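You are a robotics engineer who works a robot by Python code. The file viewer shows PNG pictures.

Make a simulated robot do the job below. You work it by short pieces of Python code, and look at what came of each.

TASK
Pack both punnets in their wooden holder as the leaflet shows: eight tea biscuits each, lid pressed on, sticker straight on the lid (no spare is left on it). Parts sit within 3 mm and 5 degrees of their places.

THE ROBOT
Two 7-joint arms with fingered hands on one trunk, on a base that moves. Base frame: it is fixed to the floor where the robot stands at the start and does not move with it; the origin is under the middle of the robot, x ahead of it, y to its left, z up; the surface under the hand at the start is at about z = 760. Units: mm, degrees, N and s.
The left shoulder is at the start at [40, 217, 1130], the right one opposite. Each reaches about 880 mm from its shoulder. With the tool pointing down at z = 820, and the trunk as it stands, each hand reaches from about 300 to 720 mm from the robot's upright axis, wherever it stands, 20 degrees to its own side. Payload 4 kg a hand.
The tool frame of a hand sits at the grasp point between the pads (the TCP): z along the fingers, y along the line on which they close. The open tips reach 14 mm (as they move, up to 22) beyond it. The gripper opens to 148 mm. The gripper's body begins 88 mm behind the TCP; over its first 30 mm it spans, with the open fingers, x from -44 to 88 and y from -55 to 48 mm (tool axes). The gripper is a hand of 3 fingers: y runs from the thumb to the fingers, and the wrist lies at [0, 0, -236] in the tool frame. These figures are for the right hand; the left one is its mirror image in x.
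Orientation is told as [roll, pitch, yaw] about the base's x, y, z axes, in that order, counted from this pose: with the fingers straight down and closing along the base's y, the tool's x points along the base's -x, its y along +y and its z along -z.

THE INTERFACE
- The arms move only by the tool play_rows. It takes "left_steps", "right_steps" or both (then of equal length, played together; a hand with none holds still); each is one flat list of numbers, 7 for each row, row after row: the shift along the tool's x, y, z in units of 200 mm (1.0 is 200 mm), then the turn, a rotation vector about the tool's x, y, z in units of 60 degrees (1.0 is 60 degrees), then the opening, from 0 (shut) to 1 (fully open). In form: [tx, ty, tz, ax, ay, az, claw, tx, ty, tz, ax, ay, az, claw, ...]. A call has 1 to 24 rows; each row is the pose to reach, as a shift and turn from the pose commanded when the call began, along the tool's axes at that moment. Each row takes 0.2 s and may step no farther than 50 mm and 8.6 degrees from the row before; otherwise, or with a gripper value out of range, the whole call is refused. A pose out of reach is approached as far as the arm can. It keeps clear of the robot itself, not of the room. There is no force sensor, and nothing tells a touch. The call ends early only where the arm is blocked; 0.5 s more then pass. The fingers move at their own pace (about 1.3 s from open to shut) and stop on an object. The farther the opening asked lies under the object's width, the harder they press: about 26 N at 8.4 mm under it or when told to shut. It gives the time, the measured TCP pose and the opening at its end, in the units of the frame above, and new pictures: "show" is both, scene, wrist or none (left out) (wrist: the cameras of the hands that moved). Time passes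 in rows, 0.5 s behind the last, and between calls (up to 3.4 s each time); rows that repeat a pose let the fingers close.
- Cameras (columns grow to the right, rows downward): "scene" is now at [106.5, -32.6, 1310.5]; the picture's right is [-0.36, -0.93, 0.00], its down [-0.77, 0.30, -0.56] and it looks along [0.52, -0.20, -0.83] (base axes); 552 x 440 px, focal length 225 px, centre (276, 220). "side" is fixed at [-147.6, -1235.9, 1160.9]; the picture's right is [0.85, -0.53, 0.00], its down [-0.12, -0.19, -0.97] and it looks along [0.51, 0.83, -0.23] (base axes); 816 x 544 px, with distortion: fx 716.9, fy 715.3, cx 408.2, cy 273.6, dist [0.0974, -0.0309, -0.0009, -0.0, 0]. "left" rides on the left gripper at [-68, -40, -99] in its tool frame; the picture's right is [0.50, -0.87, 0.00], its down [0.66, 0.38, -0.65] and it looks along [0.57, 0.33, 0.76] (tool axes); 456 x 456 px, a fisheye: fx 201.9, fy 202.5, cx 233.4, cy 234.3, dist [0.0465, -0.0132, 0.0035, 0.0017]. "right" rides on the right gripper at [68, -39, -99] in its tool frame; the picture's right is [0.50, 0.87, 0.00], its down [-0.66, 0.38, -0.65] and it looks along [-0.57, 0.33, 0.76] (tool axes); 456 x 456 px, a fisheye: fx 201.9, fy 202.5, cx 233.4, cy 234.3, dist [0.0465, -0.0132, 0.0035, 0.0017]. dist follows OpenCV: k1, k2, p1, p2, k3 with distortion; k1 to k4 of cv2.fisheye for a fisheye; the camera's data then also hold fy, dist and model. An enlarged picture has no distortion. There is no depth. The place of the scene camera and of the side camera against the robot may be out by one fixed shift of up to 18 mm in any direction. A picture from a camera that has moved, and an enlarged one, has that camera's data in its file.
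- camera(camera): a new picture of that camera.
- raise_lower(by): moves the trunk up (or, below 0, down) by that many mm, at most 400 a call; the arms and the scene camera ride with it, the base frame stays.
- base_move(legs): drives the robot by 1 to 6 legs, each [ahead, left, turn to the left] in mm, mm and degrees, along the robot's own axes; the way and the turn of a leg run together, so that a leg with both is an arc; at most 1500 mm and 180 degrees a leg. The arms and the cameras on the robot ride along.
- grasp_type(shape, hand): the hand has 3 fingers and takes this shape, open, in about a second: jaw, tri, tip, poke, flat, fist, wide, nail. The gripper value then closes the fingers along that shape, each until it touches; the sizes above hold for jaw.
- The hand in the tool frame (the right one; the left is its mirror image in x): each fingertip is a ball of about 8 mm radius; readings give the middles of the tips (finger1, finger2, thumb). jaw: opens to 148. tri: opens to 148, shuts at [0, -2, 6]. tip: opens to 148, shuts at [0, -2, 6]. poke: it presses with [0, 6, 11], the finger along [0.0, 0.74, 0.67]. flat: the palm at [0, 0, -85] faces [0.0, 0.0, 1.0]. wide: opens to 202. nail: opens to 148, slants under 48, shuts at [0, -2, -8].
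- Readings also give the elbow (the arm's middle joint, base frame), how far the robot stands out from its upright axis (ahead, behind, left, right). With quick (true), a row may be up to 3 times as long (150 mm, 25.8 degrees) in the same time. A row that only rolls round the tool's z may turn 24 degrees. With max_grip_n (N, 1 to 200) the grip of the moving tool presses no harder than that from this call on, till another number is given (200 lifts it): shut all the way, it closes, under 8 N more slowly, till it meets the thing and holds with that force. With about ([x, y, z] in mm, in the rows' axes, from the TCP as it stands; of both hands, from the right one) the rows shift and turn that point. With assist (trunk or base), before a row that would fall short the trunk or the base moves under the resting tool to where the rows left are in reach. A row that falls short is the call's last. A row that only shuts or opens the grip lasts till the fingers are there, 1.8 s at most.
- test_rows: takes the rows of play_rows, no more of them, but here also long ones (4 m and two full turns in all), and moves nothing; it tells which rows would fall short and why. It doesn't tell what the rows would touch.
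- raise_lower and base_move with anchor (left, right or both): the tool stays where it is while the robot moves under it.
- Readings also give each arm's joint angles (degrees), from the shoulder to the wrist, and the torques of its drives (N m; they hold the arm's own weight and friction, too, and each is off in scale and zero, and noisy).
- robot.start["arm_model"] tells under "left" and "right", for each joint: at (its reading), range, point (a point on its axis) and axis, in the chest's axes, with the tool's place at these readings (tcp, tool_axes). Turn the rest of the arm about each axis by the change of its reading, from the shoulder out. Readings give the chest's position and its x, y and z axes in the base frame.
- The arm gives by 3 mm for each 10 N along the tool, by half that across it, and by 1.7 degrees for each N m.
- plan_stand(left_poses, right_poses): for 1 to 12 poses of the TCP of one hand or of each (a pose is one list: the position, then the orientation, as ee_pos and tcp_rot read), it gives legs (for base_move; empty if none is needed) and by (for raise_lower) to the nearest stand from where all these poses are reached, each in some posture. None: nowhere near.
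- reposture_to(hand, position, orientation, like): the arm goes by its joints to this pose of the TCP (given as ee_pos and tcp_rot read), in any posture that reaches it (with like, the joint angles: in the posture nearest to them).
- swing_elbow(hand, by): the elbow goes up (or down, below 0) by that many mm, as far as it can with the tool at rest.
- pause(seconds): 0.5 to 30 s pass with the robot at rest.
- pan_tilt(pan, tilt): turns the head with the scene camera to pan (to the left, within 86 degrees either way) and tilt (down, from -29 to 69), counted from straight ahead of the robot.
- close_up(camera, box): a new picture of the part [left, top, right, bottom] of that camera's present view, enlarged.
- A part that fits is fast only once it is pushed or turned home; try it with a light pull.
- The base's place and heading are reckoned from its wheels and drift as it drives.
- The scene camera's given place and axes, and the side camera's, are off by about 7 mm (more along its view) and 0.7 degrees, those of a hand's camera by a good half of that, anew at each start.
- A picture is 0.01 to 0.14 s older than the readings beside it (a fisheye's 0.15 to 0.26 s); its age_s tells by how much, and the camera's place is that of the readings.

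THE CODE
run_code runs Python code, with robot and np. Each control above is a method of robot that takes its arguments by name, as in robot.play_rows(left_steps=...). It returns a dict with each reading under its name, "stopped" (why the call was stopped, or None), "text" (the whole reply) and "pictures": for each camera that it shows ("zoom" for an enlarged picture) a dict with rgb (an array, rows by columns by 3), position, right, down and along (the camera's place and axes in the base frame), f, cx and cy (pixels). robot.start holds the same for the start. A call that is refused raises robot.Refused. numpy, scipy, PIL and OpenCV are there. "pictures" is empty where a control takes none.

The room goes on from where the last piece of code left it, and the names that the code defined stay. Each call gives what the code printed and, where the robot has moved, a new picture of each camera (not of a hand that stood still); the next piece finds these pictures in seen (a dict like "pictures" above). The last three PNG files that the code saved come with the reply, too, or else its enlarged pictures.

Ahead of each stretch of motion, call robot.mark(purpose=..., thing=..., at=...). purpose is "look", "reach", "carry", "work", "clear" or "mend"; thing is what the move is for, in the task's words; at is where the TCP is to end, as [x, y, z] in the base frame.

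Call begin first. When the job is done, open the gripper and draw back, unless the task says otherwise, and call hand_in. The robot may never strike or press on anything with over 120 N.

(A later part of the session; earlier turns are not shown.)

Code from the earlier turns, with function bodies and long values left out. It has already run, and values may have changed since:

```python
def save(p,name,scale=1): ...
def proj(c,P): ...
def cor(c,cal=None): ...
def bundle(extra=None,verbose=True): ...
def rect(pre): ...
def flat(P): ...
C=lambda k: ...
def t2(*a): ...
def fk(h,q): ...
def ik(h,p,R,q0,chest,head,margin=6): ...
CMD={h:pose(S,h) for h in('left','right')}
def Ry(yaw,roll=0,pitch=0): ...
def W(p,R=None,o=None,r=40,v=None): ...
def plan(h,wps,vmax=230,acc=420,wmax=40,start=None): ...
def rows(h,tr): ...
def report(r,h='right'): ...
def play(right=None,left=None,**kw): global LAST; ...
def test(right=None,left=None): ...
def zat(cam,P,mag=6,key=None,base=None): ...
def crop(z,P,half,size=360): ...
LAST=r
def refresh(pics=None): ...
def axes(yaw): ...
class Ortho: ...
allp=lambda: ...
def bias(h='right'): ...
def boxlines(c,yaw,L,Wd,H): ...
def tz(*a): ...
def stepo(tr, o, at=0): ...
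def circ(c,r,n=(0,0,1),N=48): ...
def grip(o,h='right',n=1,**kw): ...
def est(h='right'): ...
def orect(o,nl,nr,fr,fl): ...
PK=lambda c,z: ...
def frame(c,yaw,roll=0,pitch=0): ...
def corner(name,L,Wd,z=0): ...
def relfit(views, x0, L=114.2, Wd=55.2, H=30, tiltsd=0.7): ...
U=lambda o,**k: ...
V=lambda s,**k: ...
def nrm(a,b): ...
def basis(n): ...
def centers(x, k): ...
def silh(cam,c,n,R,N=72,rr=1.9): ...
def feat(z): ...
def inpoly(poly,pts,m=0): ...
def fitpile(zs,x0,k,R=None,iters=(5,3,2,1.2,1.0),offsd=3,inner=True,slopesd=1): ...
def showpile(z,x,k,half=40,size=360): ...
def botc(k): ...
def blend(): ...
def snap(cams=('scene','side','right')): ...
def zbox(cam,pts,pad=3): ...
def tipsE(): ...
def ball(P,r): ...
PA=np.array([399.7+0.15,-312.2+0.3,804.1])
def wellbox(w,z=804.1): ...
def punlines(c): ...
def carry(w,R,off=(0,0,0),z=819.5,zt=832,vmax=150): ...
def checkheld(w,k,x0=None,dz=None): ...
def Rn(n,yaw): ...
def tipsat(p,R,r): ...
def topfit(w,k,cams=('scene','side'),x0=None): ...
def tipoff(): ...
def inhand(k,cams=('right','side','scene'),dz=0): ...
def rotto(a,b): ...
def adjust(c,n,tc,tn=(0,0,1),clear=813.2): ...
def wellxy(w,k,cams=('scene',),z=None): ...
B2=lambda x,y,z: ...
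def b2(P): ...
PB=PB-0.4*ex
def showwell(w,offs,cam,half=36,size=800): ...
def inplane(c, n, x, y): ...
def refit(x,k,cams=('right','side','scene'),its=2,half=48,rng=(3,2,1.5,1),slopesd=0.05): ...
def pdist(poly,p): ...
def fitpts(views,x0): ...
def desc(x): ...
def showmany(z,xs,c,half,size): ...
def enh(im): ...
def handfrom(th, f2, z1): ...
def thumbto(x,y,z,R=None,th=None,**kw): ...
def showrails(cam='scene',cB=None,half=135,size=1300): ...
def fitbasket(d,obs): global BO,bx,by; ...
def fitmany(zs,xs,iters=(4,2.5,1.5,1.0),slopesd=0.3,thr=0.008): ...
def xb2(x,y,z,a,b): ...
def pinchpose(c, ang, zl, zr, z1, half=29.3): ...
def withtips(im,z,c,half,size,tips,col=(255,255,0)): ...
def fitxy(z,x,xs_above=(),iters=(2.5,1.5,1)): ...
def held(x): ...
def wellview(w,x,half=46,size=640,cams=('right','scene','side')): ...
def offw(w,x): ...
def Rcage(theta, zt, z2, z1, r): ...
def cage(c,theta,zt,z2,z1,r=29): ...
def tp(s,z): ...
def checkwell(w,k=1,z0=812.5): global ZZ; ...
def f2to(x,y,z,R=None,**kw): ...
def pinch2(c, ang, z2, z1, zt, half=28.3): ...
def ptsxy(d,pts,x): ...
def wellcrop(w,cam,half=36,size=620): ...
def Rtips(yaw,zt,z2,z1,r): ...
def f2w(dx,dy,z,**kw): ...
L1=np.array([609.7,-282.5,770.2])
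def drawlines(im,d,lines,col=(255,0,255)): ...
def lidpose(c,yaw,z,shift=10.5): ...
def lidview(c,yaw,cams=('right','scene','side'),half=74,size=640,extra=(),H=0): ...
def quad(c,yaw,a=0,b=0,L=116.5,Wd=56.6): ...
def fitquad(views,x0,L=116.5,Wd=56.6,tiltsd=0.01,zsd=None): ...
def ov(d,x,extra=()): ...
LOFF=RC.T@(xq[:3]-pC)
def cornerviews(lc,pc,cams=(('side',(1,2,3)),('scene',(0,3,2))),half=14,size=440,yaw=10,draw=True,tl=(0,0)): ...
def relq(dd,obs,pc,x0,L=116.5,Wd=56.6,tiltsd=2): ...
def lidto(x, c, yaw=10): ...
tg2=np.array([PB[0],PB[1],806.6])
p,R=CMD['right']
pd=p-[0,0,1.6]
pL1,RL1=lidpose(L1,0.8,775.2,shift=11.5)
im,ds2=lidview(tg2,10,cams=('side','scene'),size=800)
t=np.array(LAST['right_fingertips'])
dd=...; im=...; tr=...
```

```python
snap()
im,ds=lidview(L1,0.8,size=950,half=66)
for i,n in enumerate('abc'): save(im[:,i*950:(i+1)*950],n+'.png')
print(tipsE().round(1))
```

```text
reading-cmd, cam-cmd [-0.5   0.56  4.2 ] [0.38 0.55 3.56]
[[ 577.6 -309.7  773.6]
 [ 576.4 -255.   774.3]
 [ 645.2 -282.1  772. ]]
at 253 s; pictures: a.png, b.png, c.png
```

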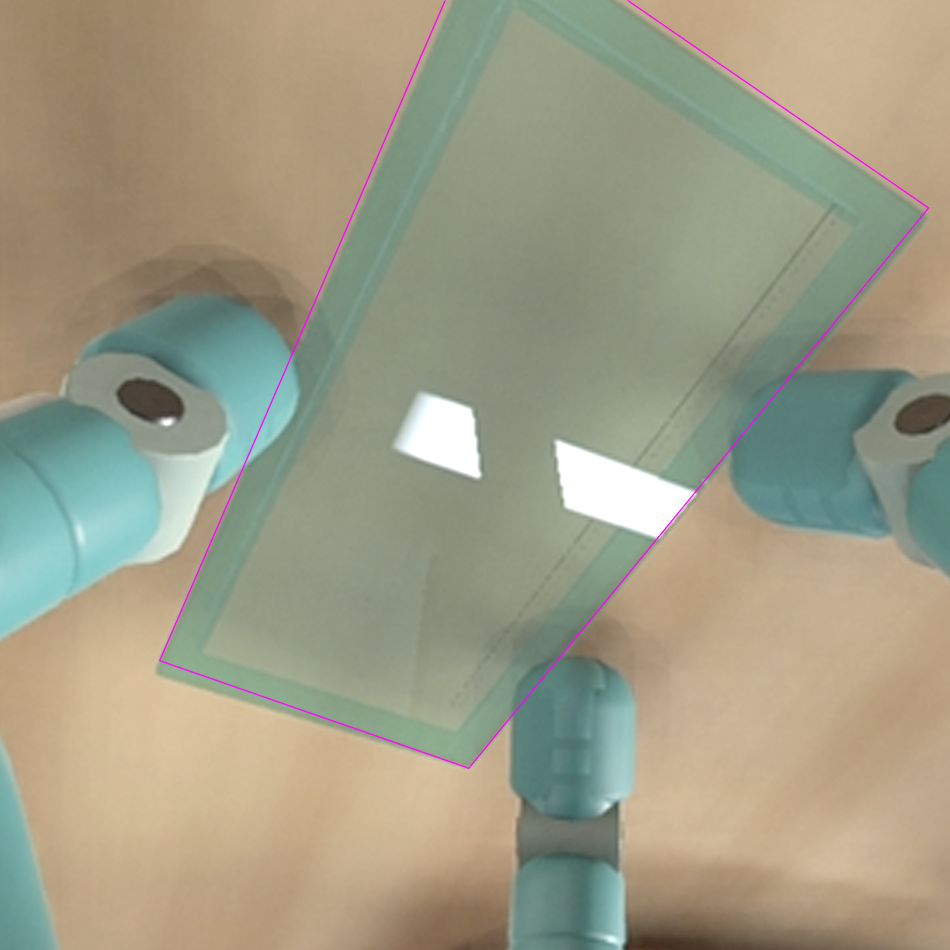

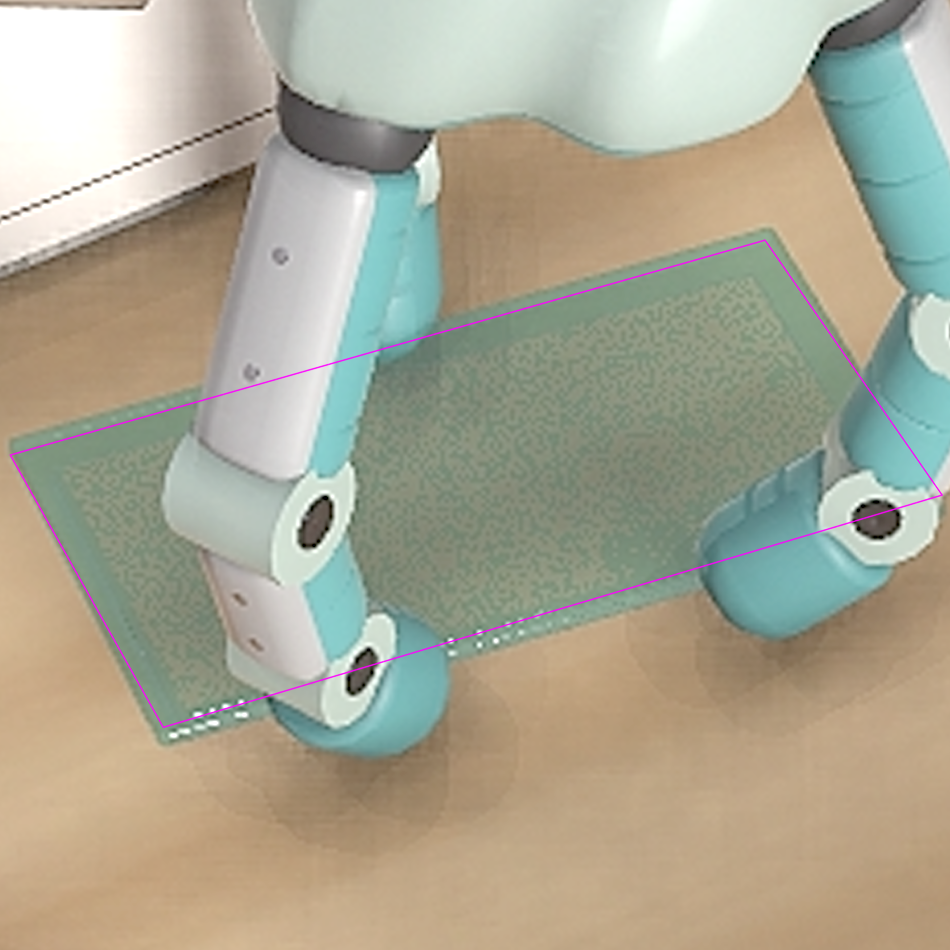

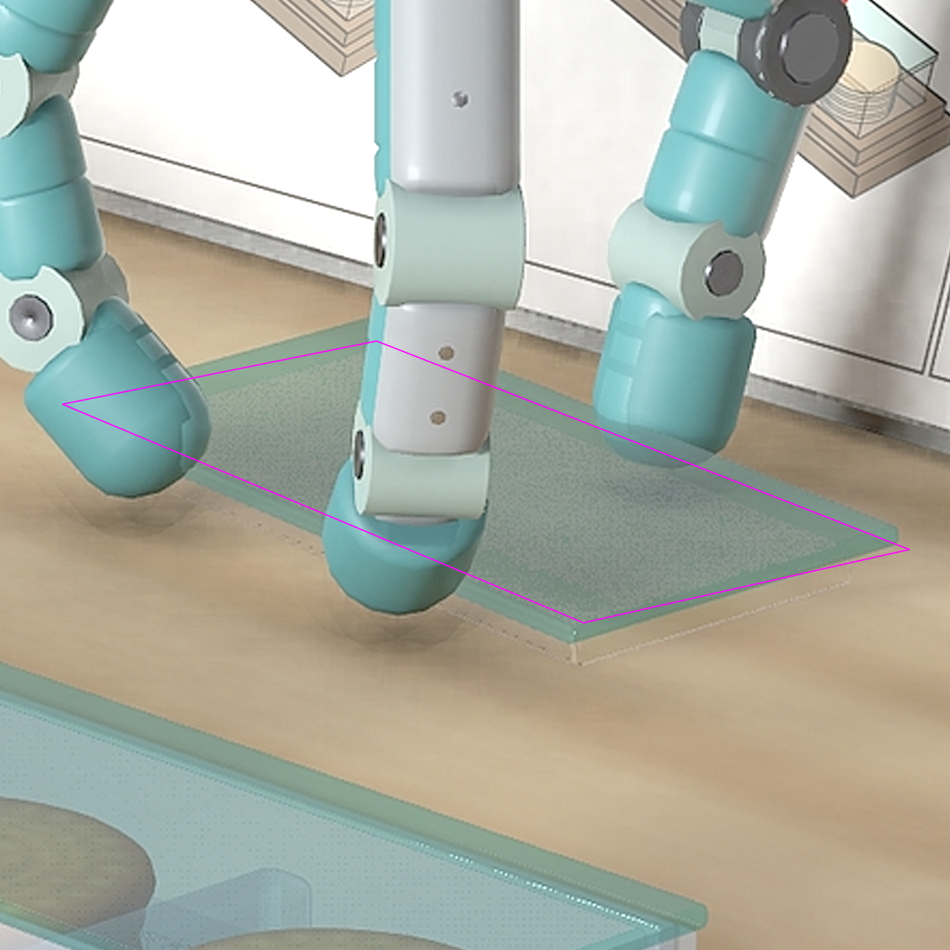

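```python
p,R=CMD['right']; pn=p-[0,0,1.3]
robot.mark(purpose='mend',thing='grip on the lid for the left punnet',at=[float(v) for v in pn])
play([(p,R,86.),(pn,R,86.)])
grip(72.,max_grip_n=5); snap()
im,ds=lidview(L1,0.8,size=950,half=66)
for i,n in enumerate('abc'): save(im[:,i*950:(i+1)*950],n+'.png')
print(tipsE().round(1))
```

```text
t 254.7 stopped None | right [ 598.1 -282.   775. ] rpy [0.1, 0.0, 90.8] w 87.2 | err [-0.1   0.66  1.1 ] [-0.   0.1 -0. ]
   tips [[45.3, 26.7, 6.2], [-44.7, 26.4, 5.6], [0.7, -51.7, 5.6]] q [89.1, 34.1, -111.8, 68.0, -105.4, 81.7, 8.3] tq [17.94, 0.16, 4.93, -0.73, -0.09, -0.15, -0.13] chest [5.2, 0.7, 1125.4]
t 255.8 stopped None | right [ 598.  -282.2  774.6] rpy [0.2, 0.0, 90.8] w 76.8 | err [-0.2   0.46  0.7 ] [-0.   0.2 -0. ]
   tips [[39.9, 22.9, 5.6], [-39.9, 24.2, 6.0], [0.0, -45.7, 6.9]] q [89.0, 34.0, -111.8, 67.8, -105.4, 81.8, 8.2] tq [18.07, -0.28, 4.58, -0.16, -0.21, -0.19, -0.06] chest [5.0, 0.8, 1125.4]
reading-cmd, cam-cmd [-0.2   0.46  0.7 ] [-1.84  0.14  0.78]
[[ 575.1 -322.8  769. ]
 [ 572.6 -243.   768.6]
 [ 643.1 -281.9  767.5]]
at 256 s; pictures: scene, right, side, a.png, b.png, c.png
```

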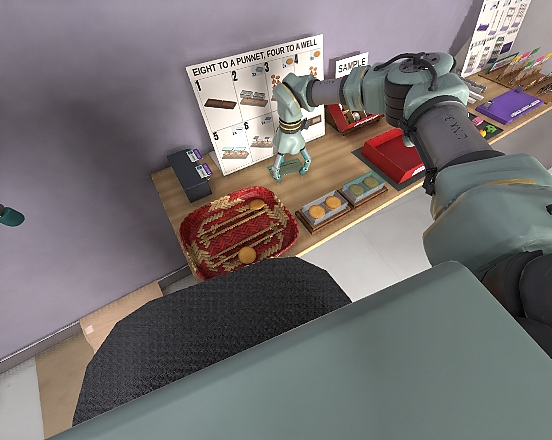

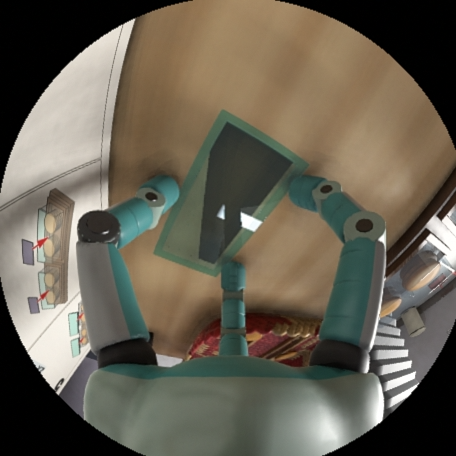

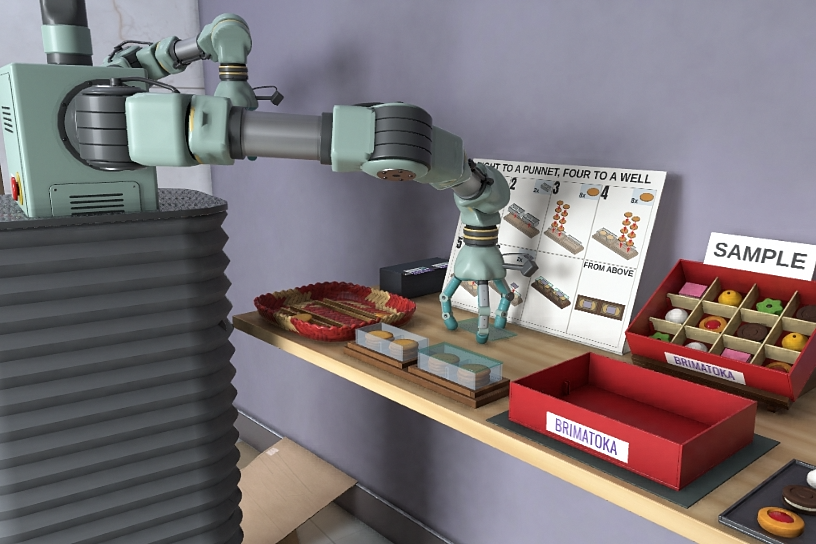

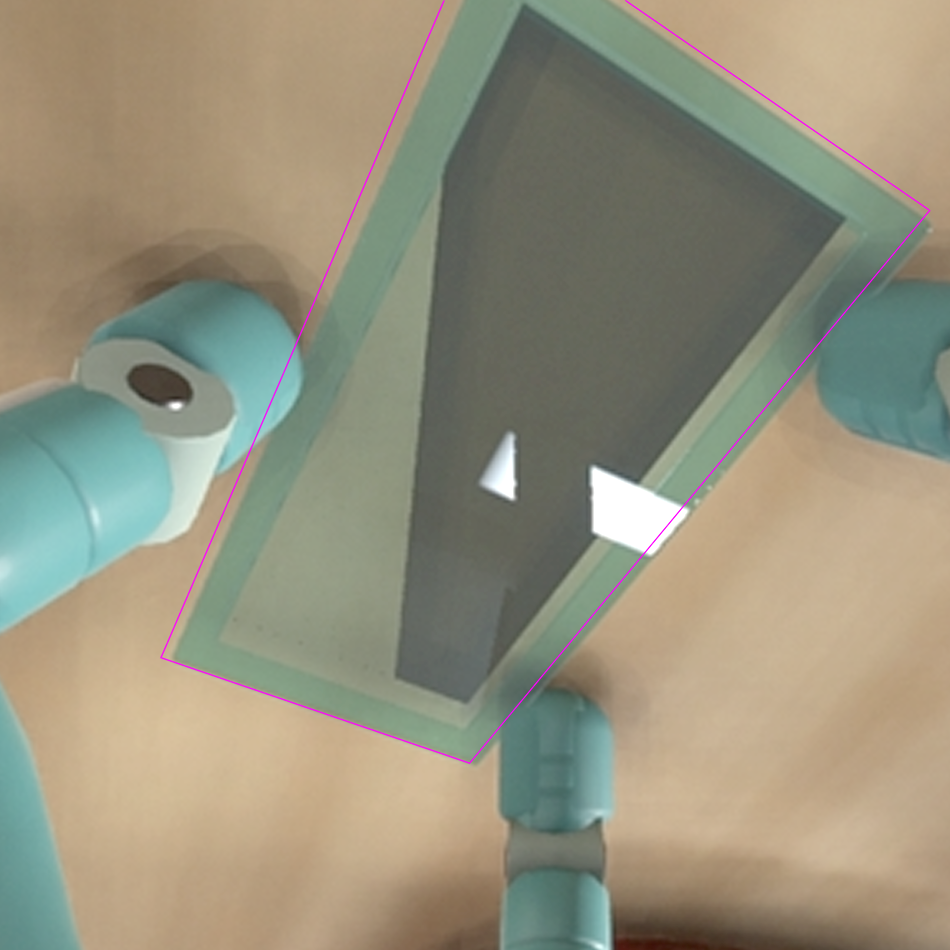

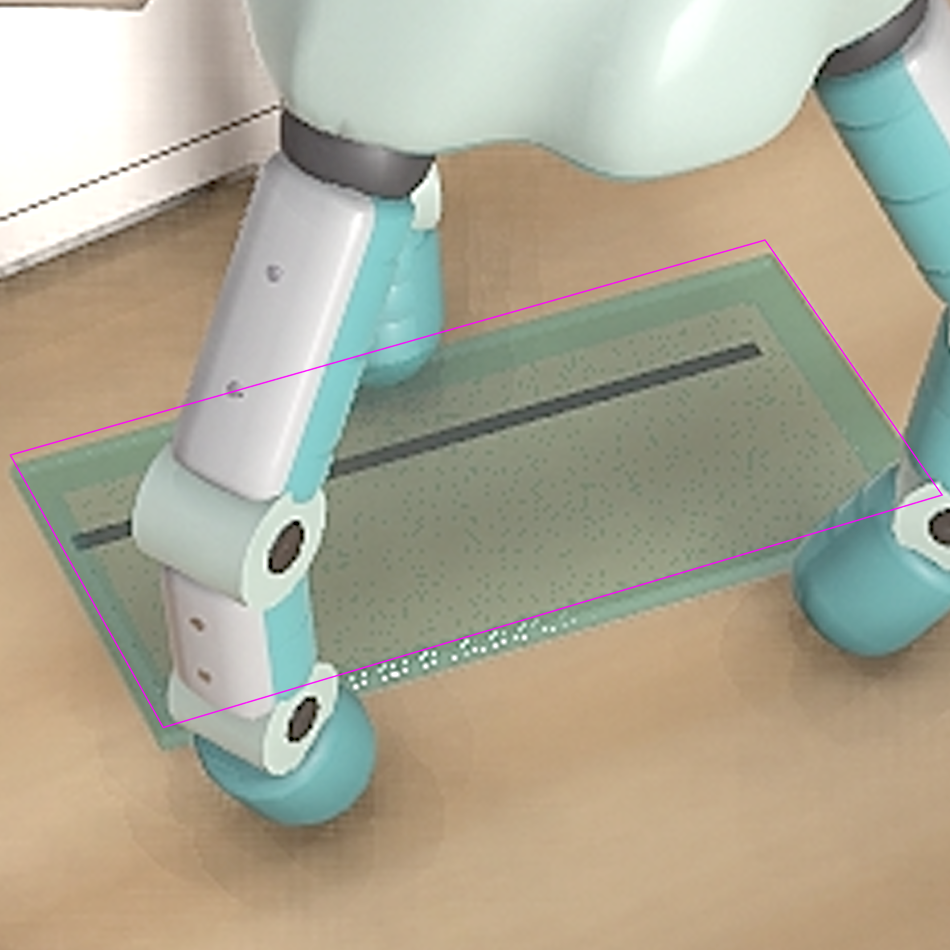

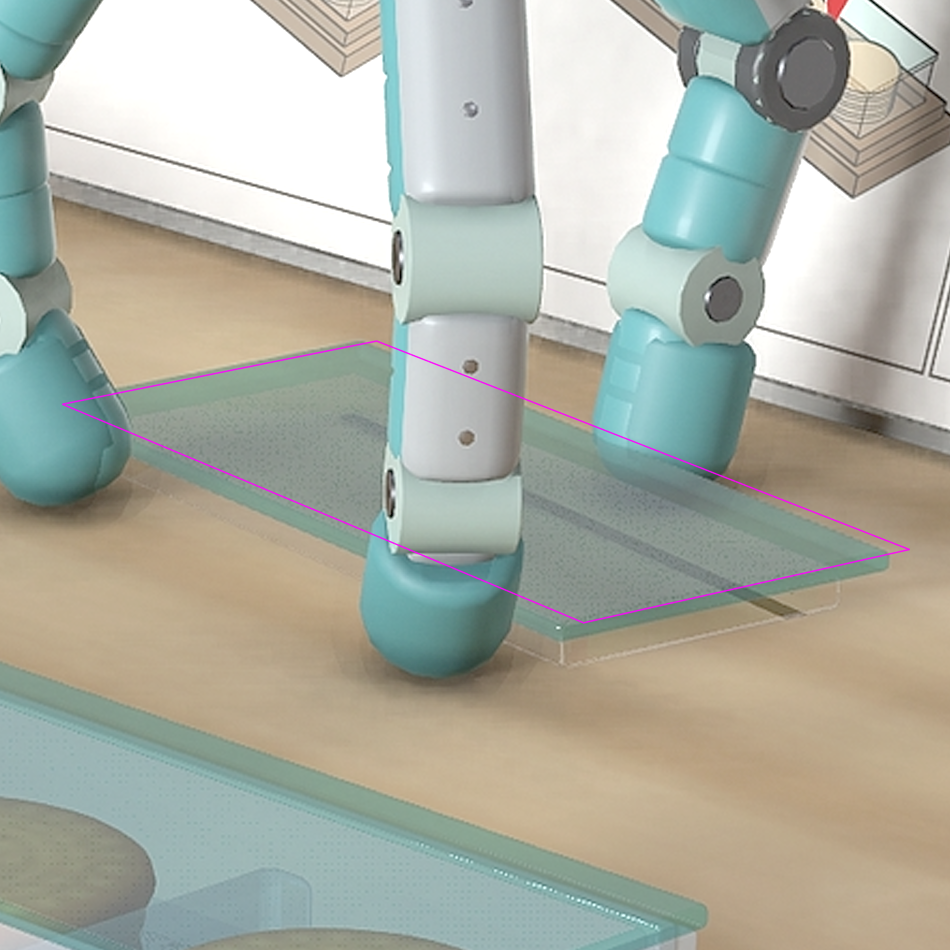

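```python
pC,RC=CMD['right']
tr=plan('right',[W(pC+[0,0,12],RC,r=6,v=45),W(pC+[-8,-1.5,32],RC)],vmax=100)
robot.mark(purpose='carry',thing='lid for the left punnet',at=[float(v) for v in tr[-1][0]])
play(tr); snap()
pC,RC=CMD['right']; lc=pC+RC@np.array([0,-11,4.3]); print(lc)
im,ds=lidview(lc,0.8,size=950,half=72)
for i,n in enumerate('abc'): save(im[:,i*950:(i+1)*950],n+'.png')
```

```text
t 257.1 stopped None | right [ 589.6 -284.8  804.4] rpy [0.1, 0.1, 90.8] w 75.8 | err [-0.6  -0.64 -1.5 ] [-0.1  0.1 -0. ]
   tips [[39.6, 23.0, 4.5], [-39.2, 22.4, 4.9], [0.2, -47.7, 6.0]] q [92.9, 36.3, -112.2, 72.8, -105.9, 84.4, 9.6] tq [19.72, -0.18, 5.39, -0.41, -0.01, 0.03, -0.14] chest [5.2, 0.6, 1125.4]
reading-cmd, cam-cmd [-0.6  -0.64 -1.5 ] [-1.24 -0.8  -0.55]
[ 601.2  -284.01  801.6 ]
at 257 s; pictures: scene, right, side, a.png, b.png, c.png
```

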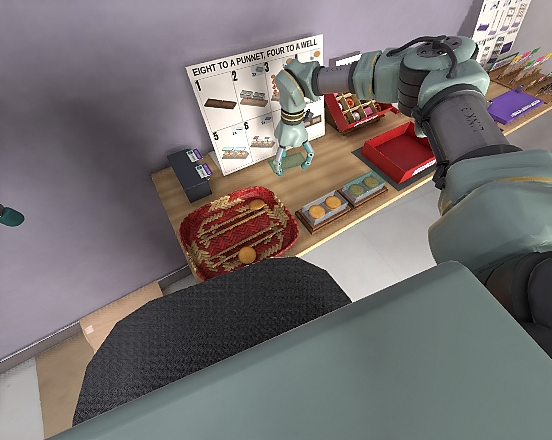

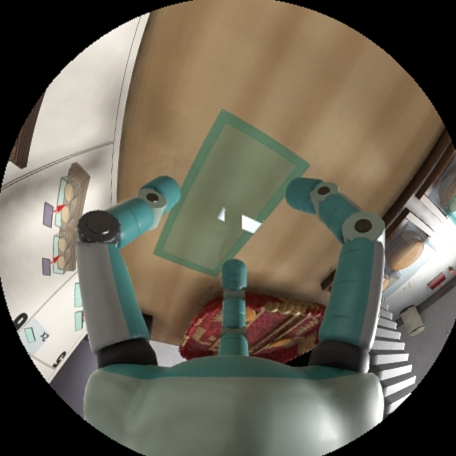

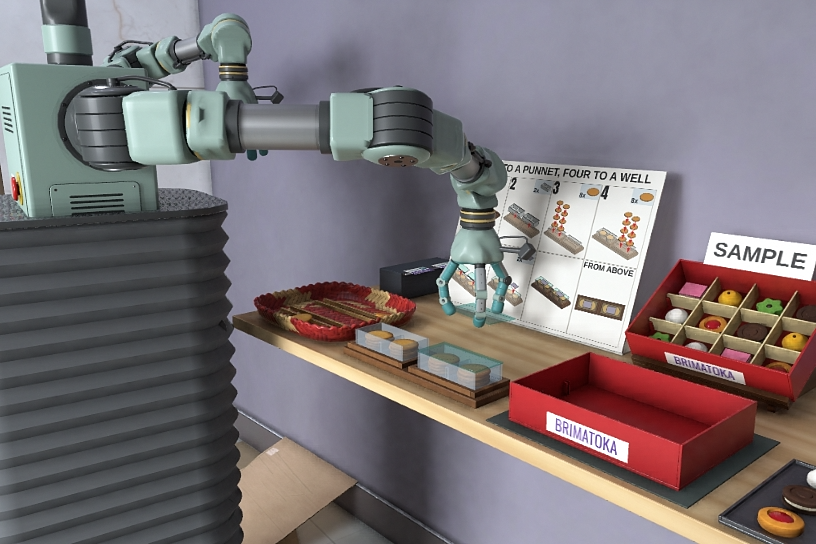

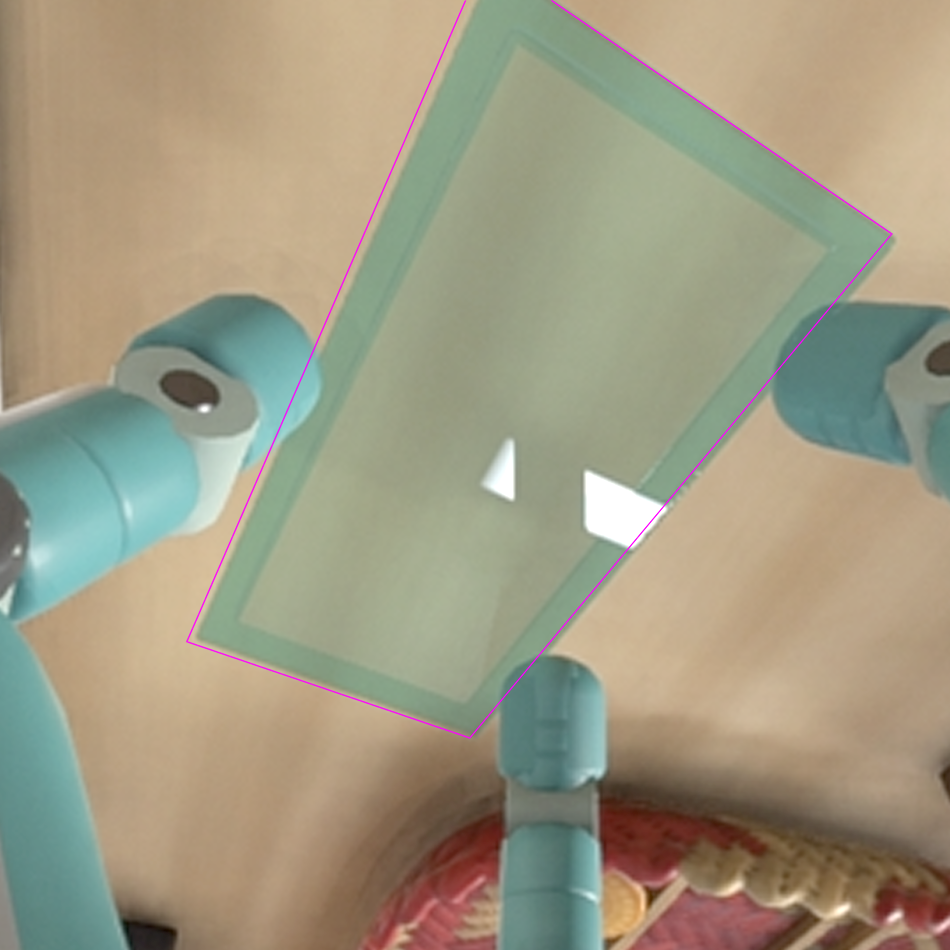

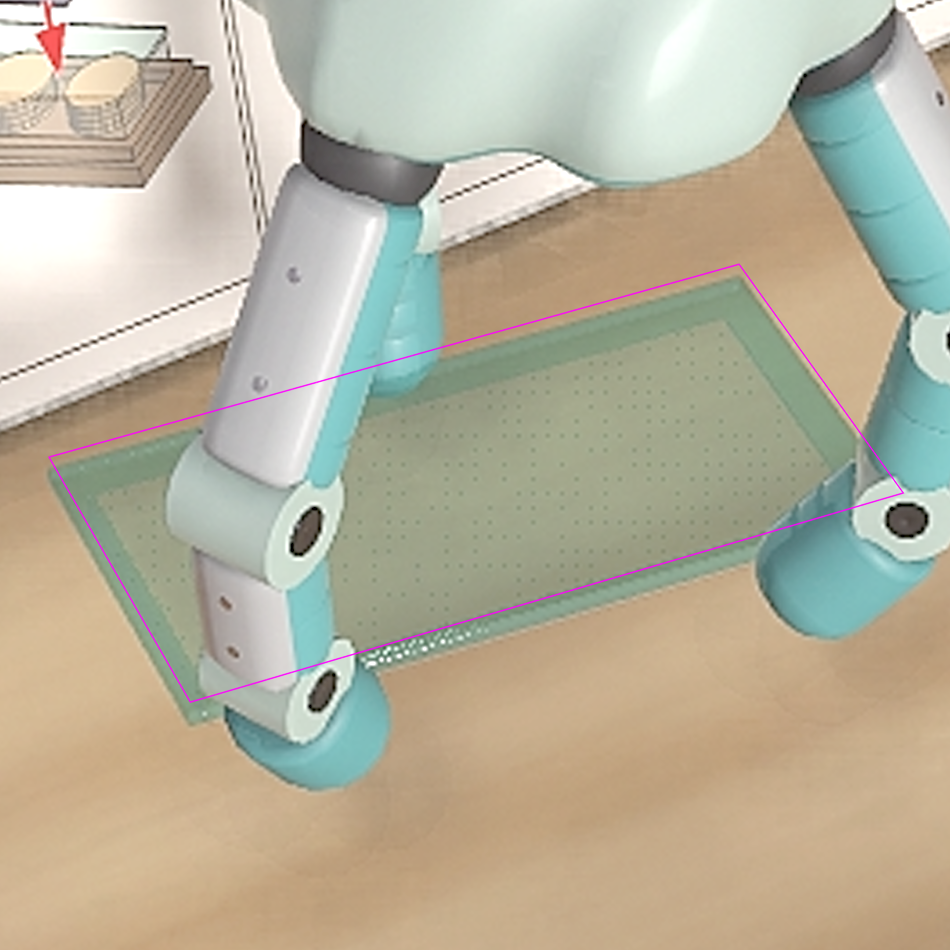

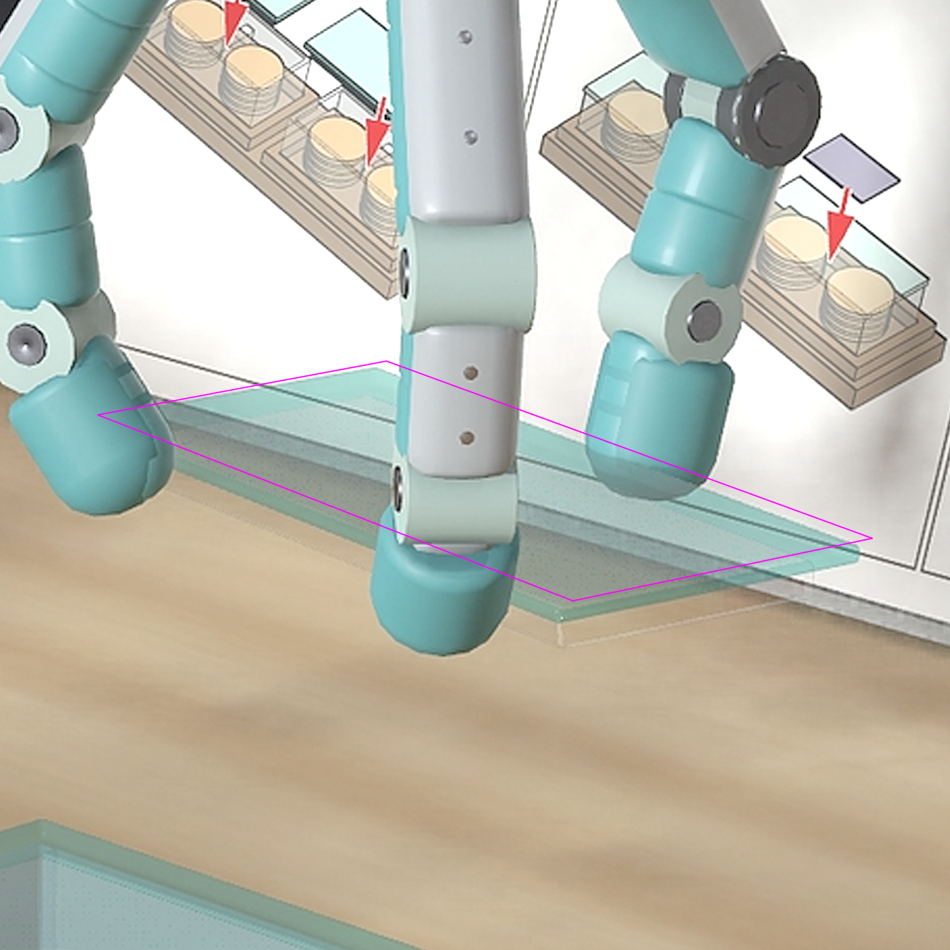

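```python
xq=fitquad([(ds[1],[(190,712),None,(740,277),(48,470)]),(ds[2],[None,(561,609),(861,546),(376,366)])],[*lc,0.8,0,0],tiltsd=3)
tgt=np.array([PA[0],PA[1],817.5])
xq0=xq.copy(); xq0[4:]*=0.6
ph,Rh=lidto(xq0,tgt); print(ph)
tr=plan('right',[W([pC[0]-50,pC[1]-9,844],r=40),W([ph[0]+28,ph[1]+4,844],Rh,r=25),W(ph,Rh)],vmax=160)
test(tr)
robot.mark(purpose='carry',thing='lid for the left punnet',at=[float(v) for v in ph])
play(tr); snap()
im,dd=cornerviews(tgt,PA); save(im,'a.png')
for k,d in dd.items(): print(k,proj(cor(d),quad(tgt,10)[k[1]])[0].round(0),proj(cor(d),quad(PA,10,0,0,114.2,55.2)[k[1]])[0].round(0))
im,ds=lidview(tgt,10,extra=punlines(PA),size=640); save(im,'b.png')
```

```text
quad [ 599.6 -283.4  800.7] yaw 0.78 tilt [ 0.18 -0.2 ] rms 0.1
[ 390.67 -314.18  822.65]
10 rows: every row is in reach
right fingertips at the last pose, as now bent (base frame): [[375.0, -357.0, 818.0], [361.0, -280.0, 817.0], [437.0, -306.0, 817.0]]
t 259.5 stopped None | right [ 391.6 -315.2  821.8] rpy [0.1, 0.2, 99.8] w 76.2 | err [ 0.93 -1.02 -0.85] [-0.12  0.19 -0.22]
   tips [[39.4, 23.0, 6.1], [-38.9, 22.2, 4.4], [0.2, -47.7, 6.0]] q [100.8, 62.6, -118.0, 123.3, -121.3, 85.4, 25.9] tq [11.72, -1.91, 5.32, 1.01, -0.18, -0.11, -0.04] chest [3.8, 0.4, 1128.4]
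reading-cmd, cam-cmd [ 0.93 -1.02 -0.85] [ 0.75 -1.11 -0.01]
('side', 1) [221. 123.] [219. 317.]
('side', 2) [231. 120.] [209. 319.]
('side', 3) [217. 116.] [223. 324.]
('scene', 0) [232. 169.] [208. 270.]
('scene', 3) [220. 155.] [220. 284.]
('scene', 2) [247. 141.] [193. 297.]
at 260 s; pictures: scene, right, side, a.png, b.png
```

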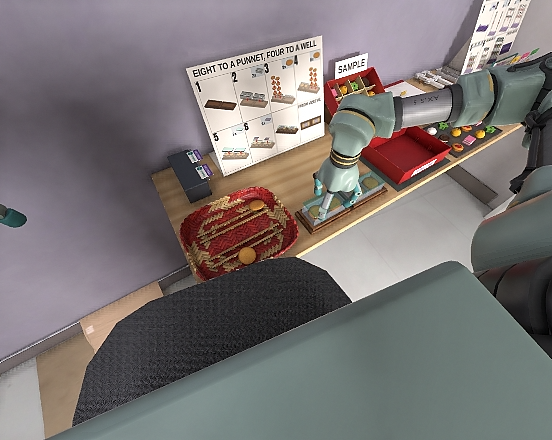

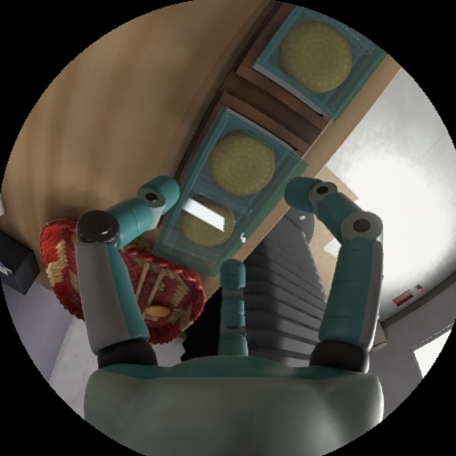

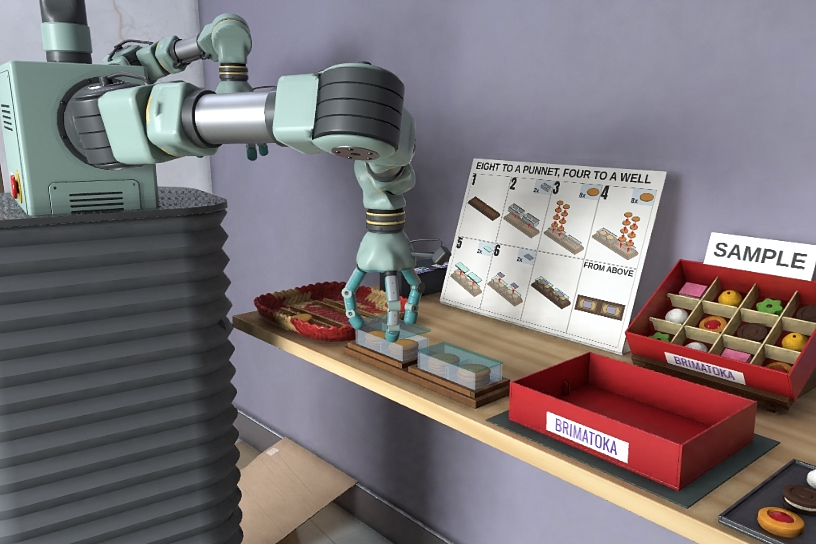

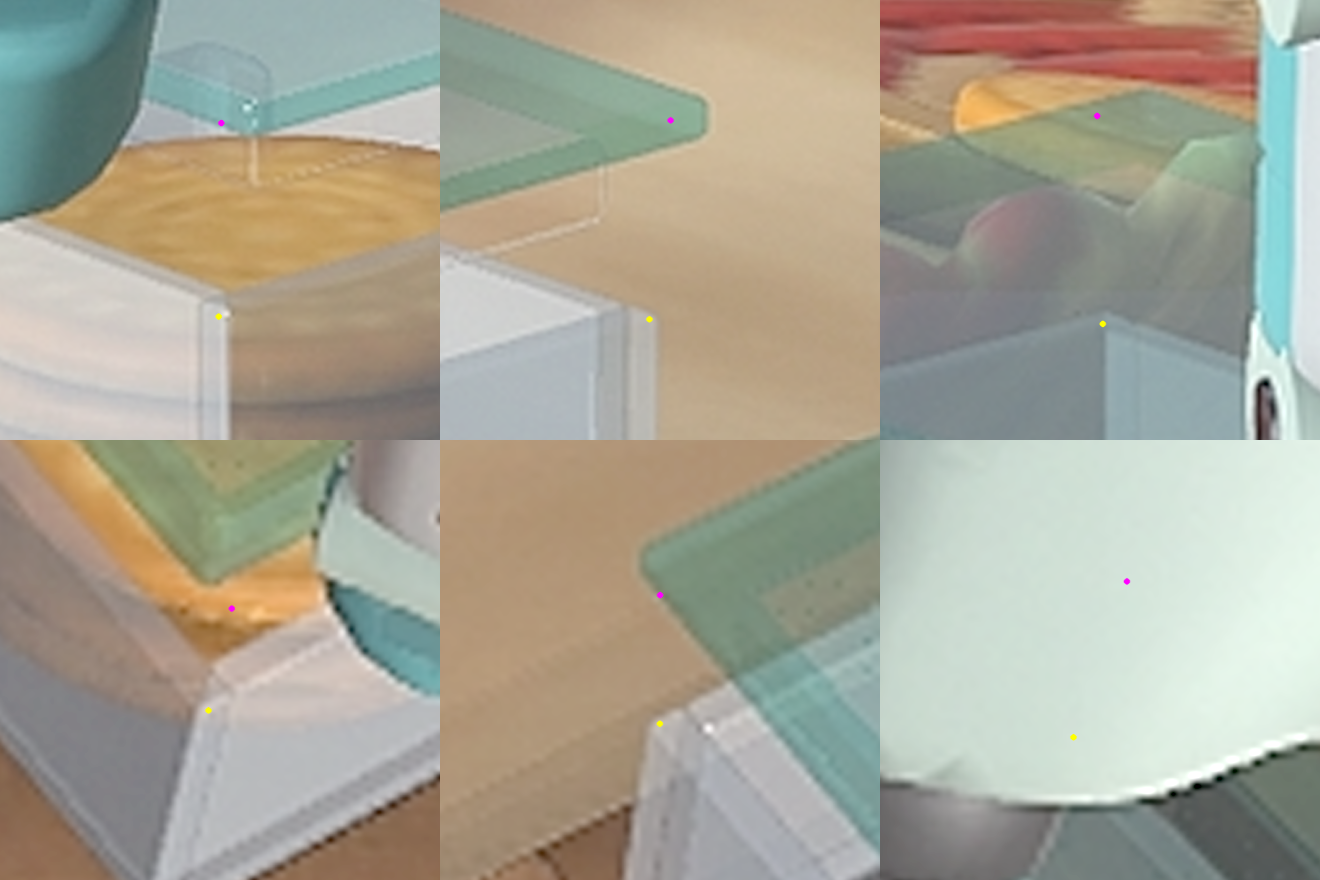

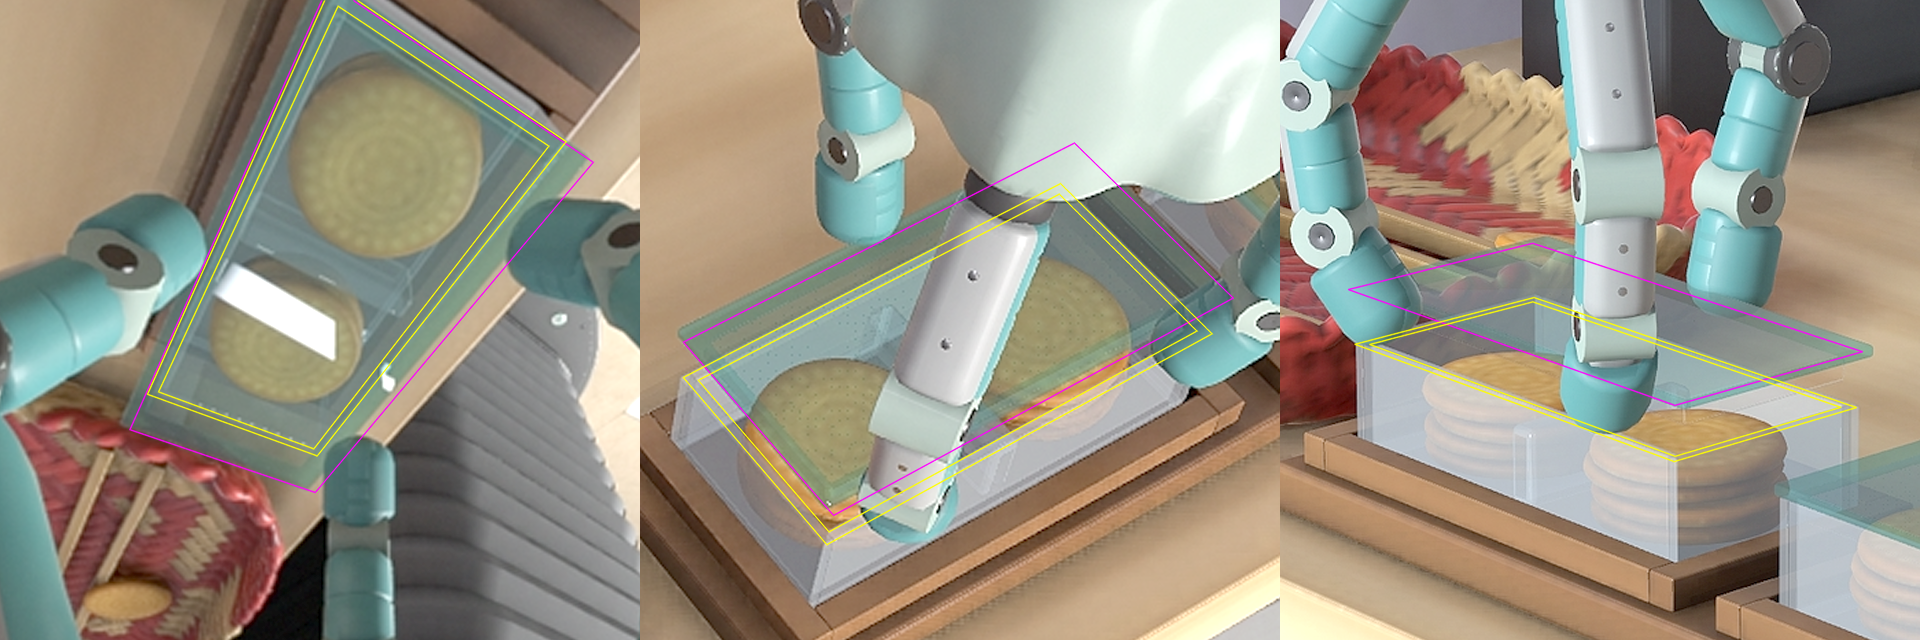

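```python
obs={('side',1):((251,105),(228,315)),('side',2):((272,99),(219,314)),('side',3):((268,87),(227,313)),('scene',0):((215,113),(203,262)),('scene',3):((197,109),(212,278))}
xl=relq(dd,obs,PA,[*tgt,10,0,0])
obs2={k:(v[0],None) for k,v in obs.items()}
xl2=relq(dd,obs2,PA,[*tgt,10,0,0])
z=zbox('right',ball(tgt,95),3); dR=crop(z,tgt+np.array([5,-20,0]),80,1300); 
save(ov(dR,xl2,punlines(PA)),'a.png'); save(enh(dR['rgb']),'b.png')
```

```text
off x' y' z [ 2.16 -0.81 14.35] yaw 9.45 tilt [0.25 0.01] res [ 0.26 -0.17 -0.11  0.17 -0.19  0.03 -0.35  0.2   0.35 -0.26  0.04  0.  ]
corner z [818.6 818.5 818.3 818.4]
off x' y' z [ 2.91 -0.62 14.53] yaw 9.67 tilt [ 0.12 -0.21] res [ 0.34 -0.19 -0.22  0.19 -0.26  0.12 -0.34  0.23  0.34 -0.41  0.02 -0.03]
corner z [818.9 818.4 818.4 818.8]
at 260 s; pictures: a.png, b.png
```

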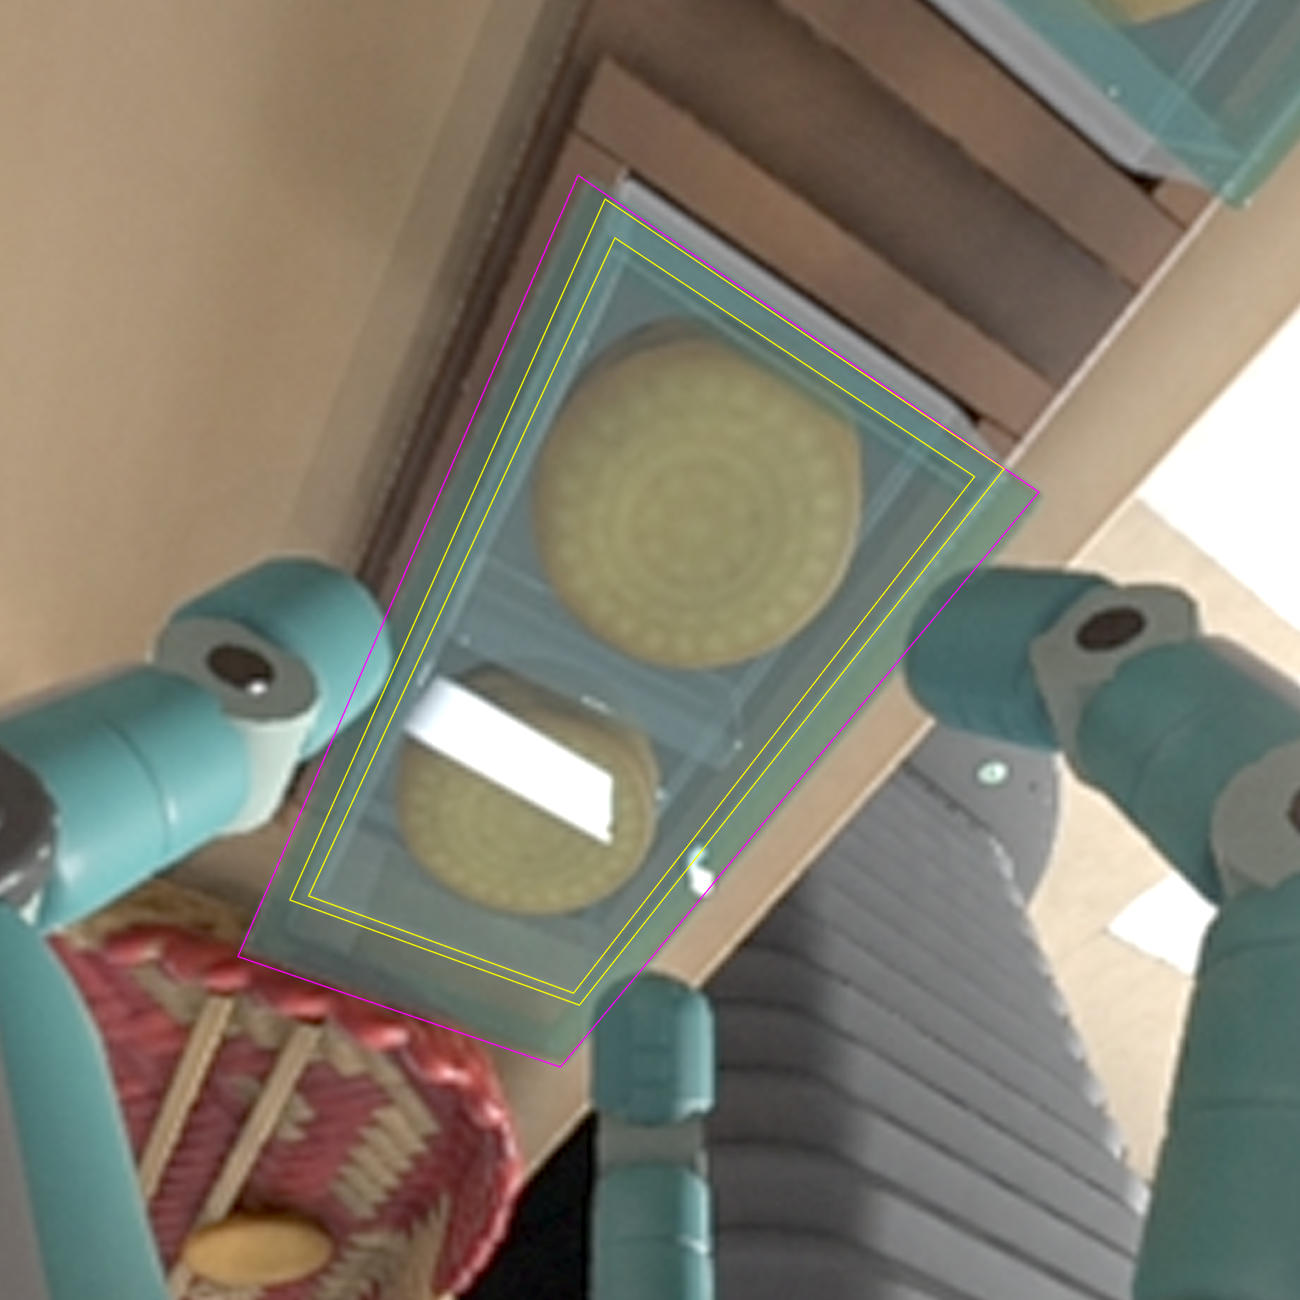

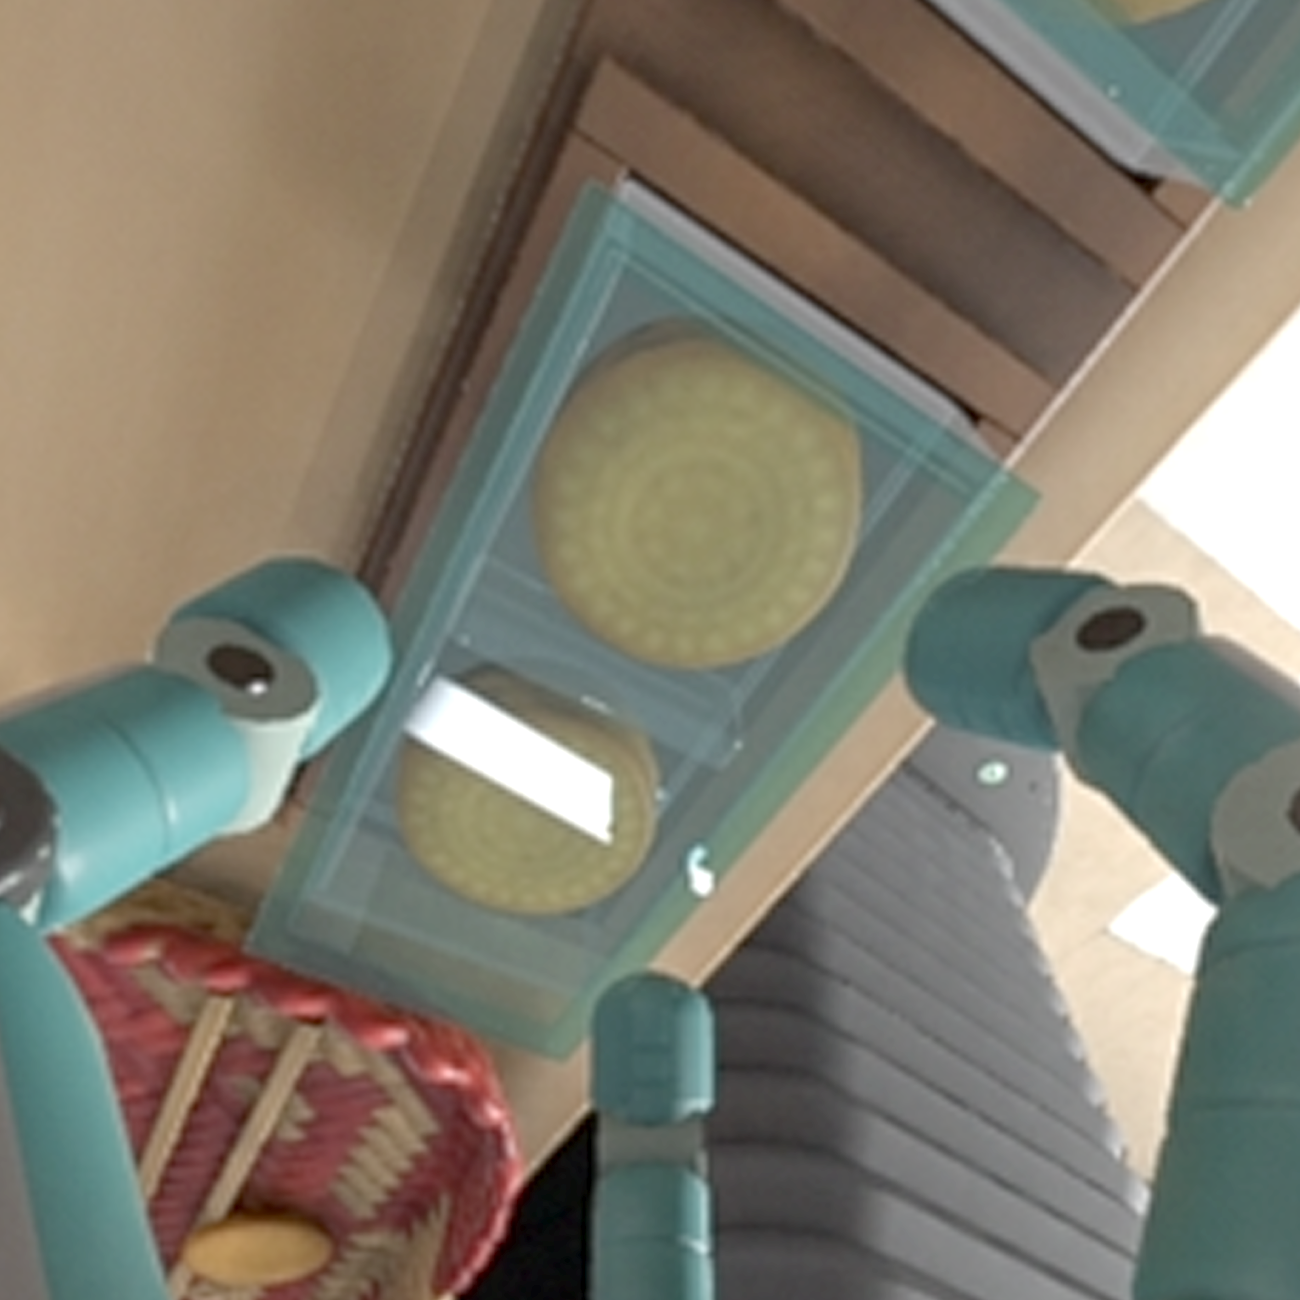

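```python
xl[3]=9.6; xl[4:]=0
p1,R1=lidto(xl,[PA[0],PA[1],815.0]); p2=p1-[0,0,815-806.6]
print(p1,p2,CMD['right'][0])
tr=plan('right',[W(p1,R1,r=1.0,v=16),W(p2,R1,v=14)],vmax=30)
print(len(tr))
robot.mark(purpose='carry',thing='lid onto the left punnet',at=[float(v) for v in p2])
play(tr); snap()
tg1=np.array([PA[0],PA[1],806.6])
im,dd=cornerviews(tg1,PA); save(im,'a.png')
im,ds=lidview(tg1,10,cams=('side','scene'),size=900); save(enh(ds[0]['rgb']),'b.png')
```

```text
[ 388.41 -313.84  819.2 ] [ 388.41 -313.84  810.8 ] [ 390.67 -314.18  822.65]
5
t 260.8 stopped None | right [ 388.4 -313.5  812.7] rpy [0.0, 0.2, 100.4] w 76.2 | err [-0.01  0.34  1.9 ] [-0.1   0.09 -0.02]
   tips [[39.4, 23.0, 6.1], [-38.9, 22.2, 4.4], [0.2, -47.7, 6.0]] q [99.2, 62.4, -118.3, 123.3, -122.4, 84.2, 26.7] tq [11.14, -2.6, 5.22, 0.62, -0.16, -0.19, -0.05] chest [3.8, 0.4, 1128.4]
reading-cmd, cam-cmd [-0.01  0.34  1.9 ] [ 0.1  -0.32  0.91]
at 261 s; pictures: scene, right, side, a.png, b.png
```

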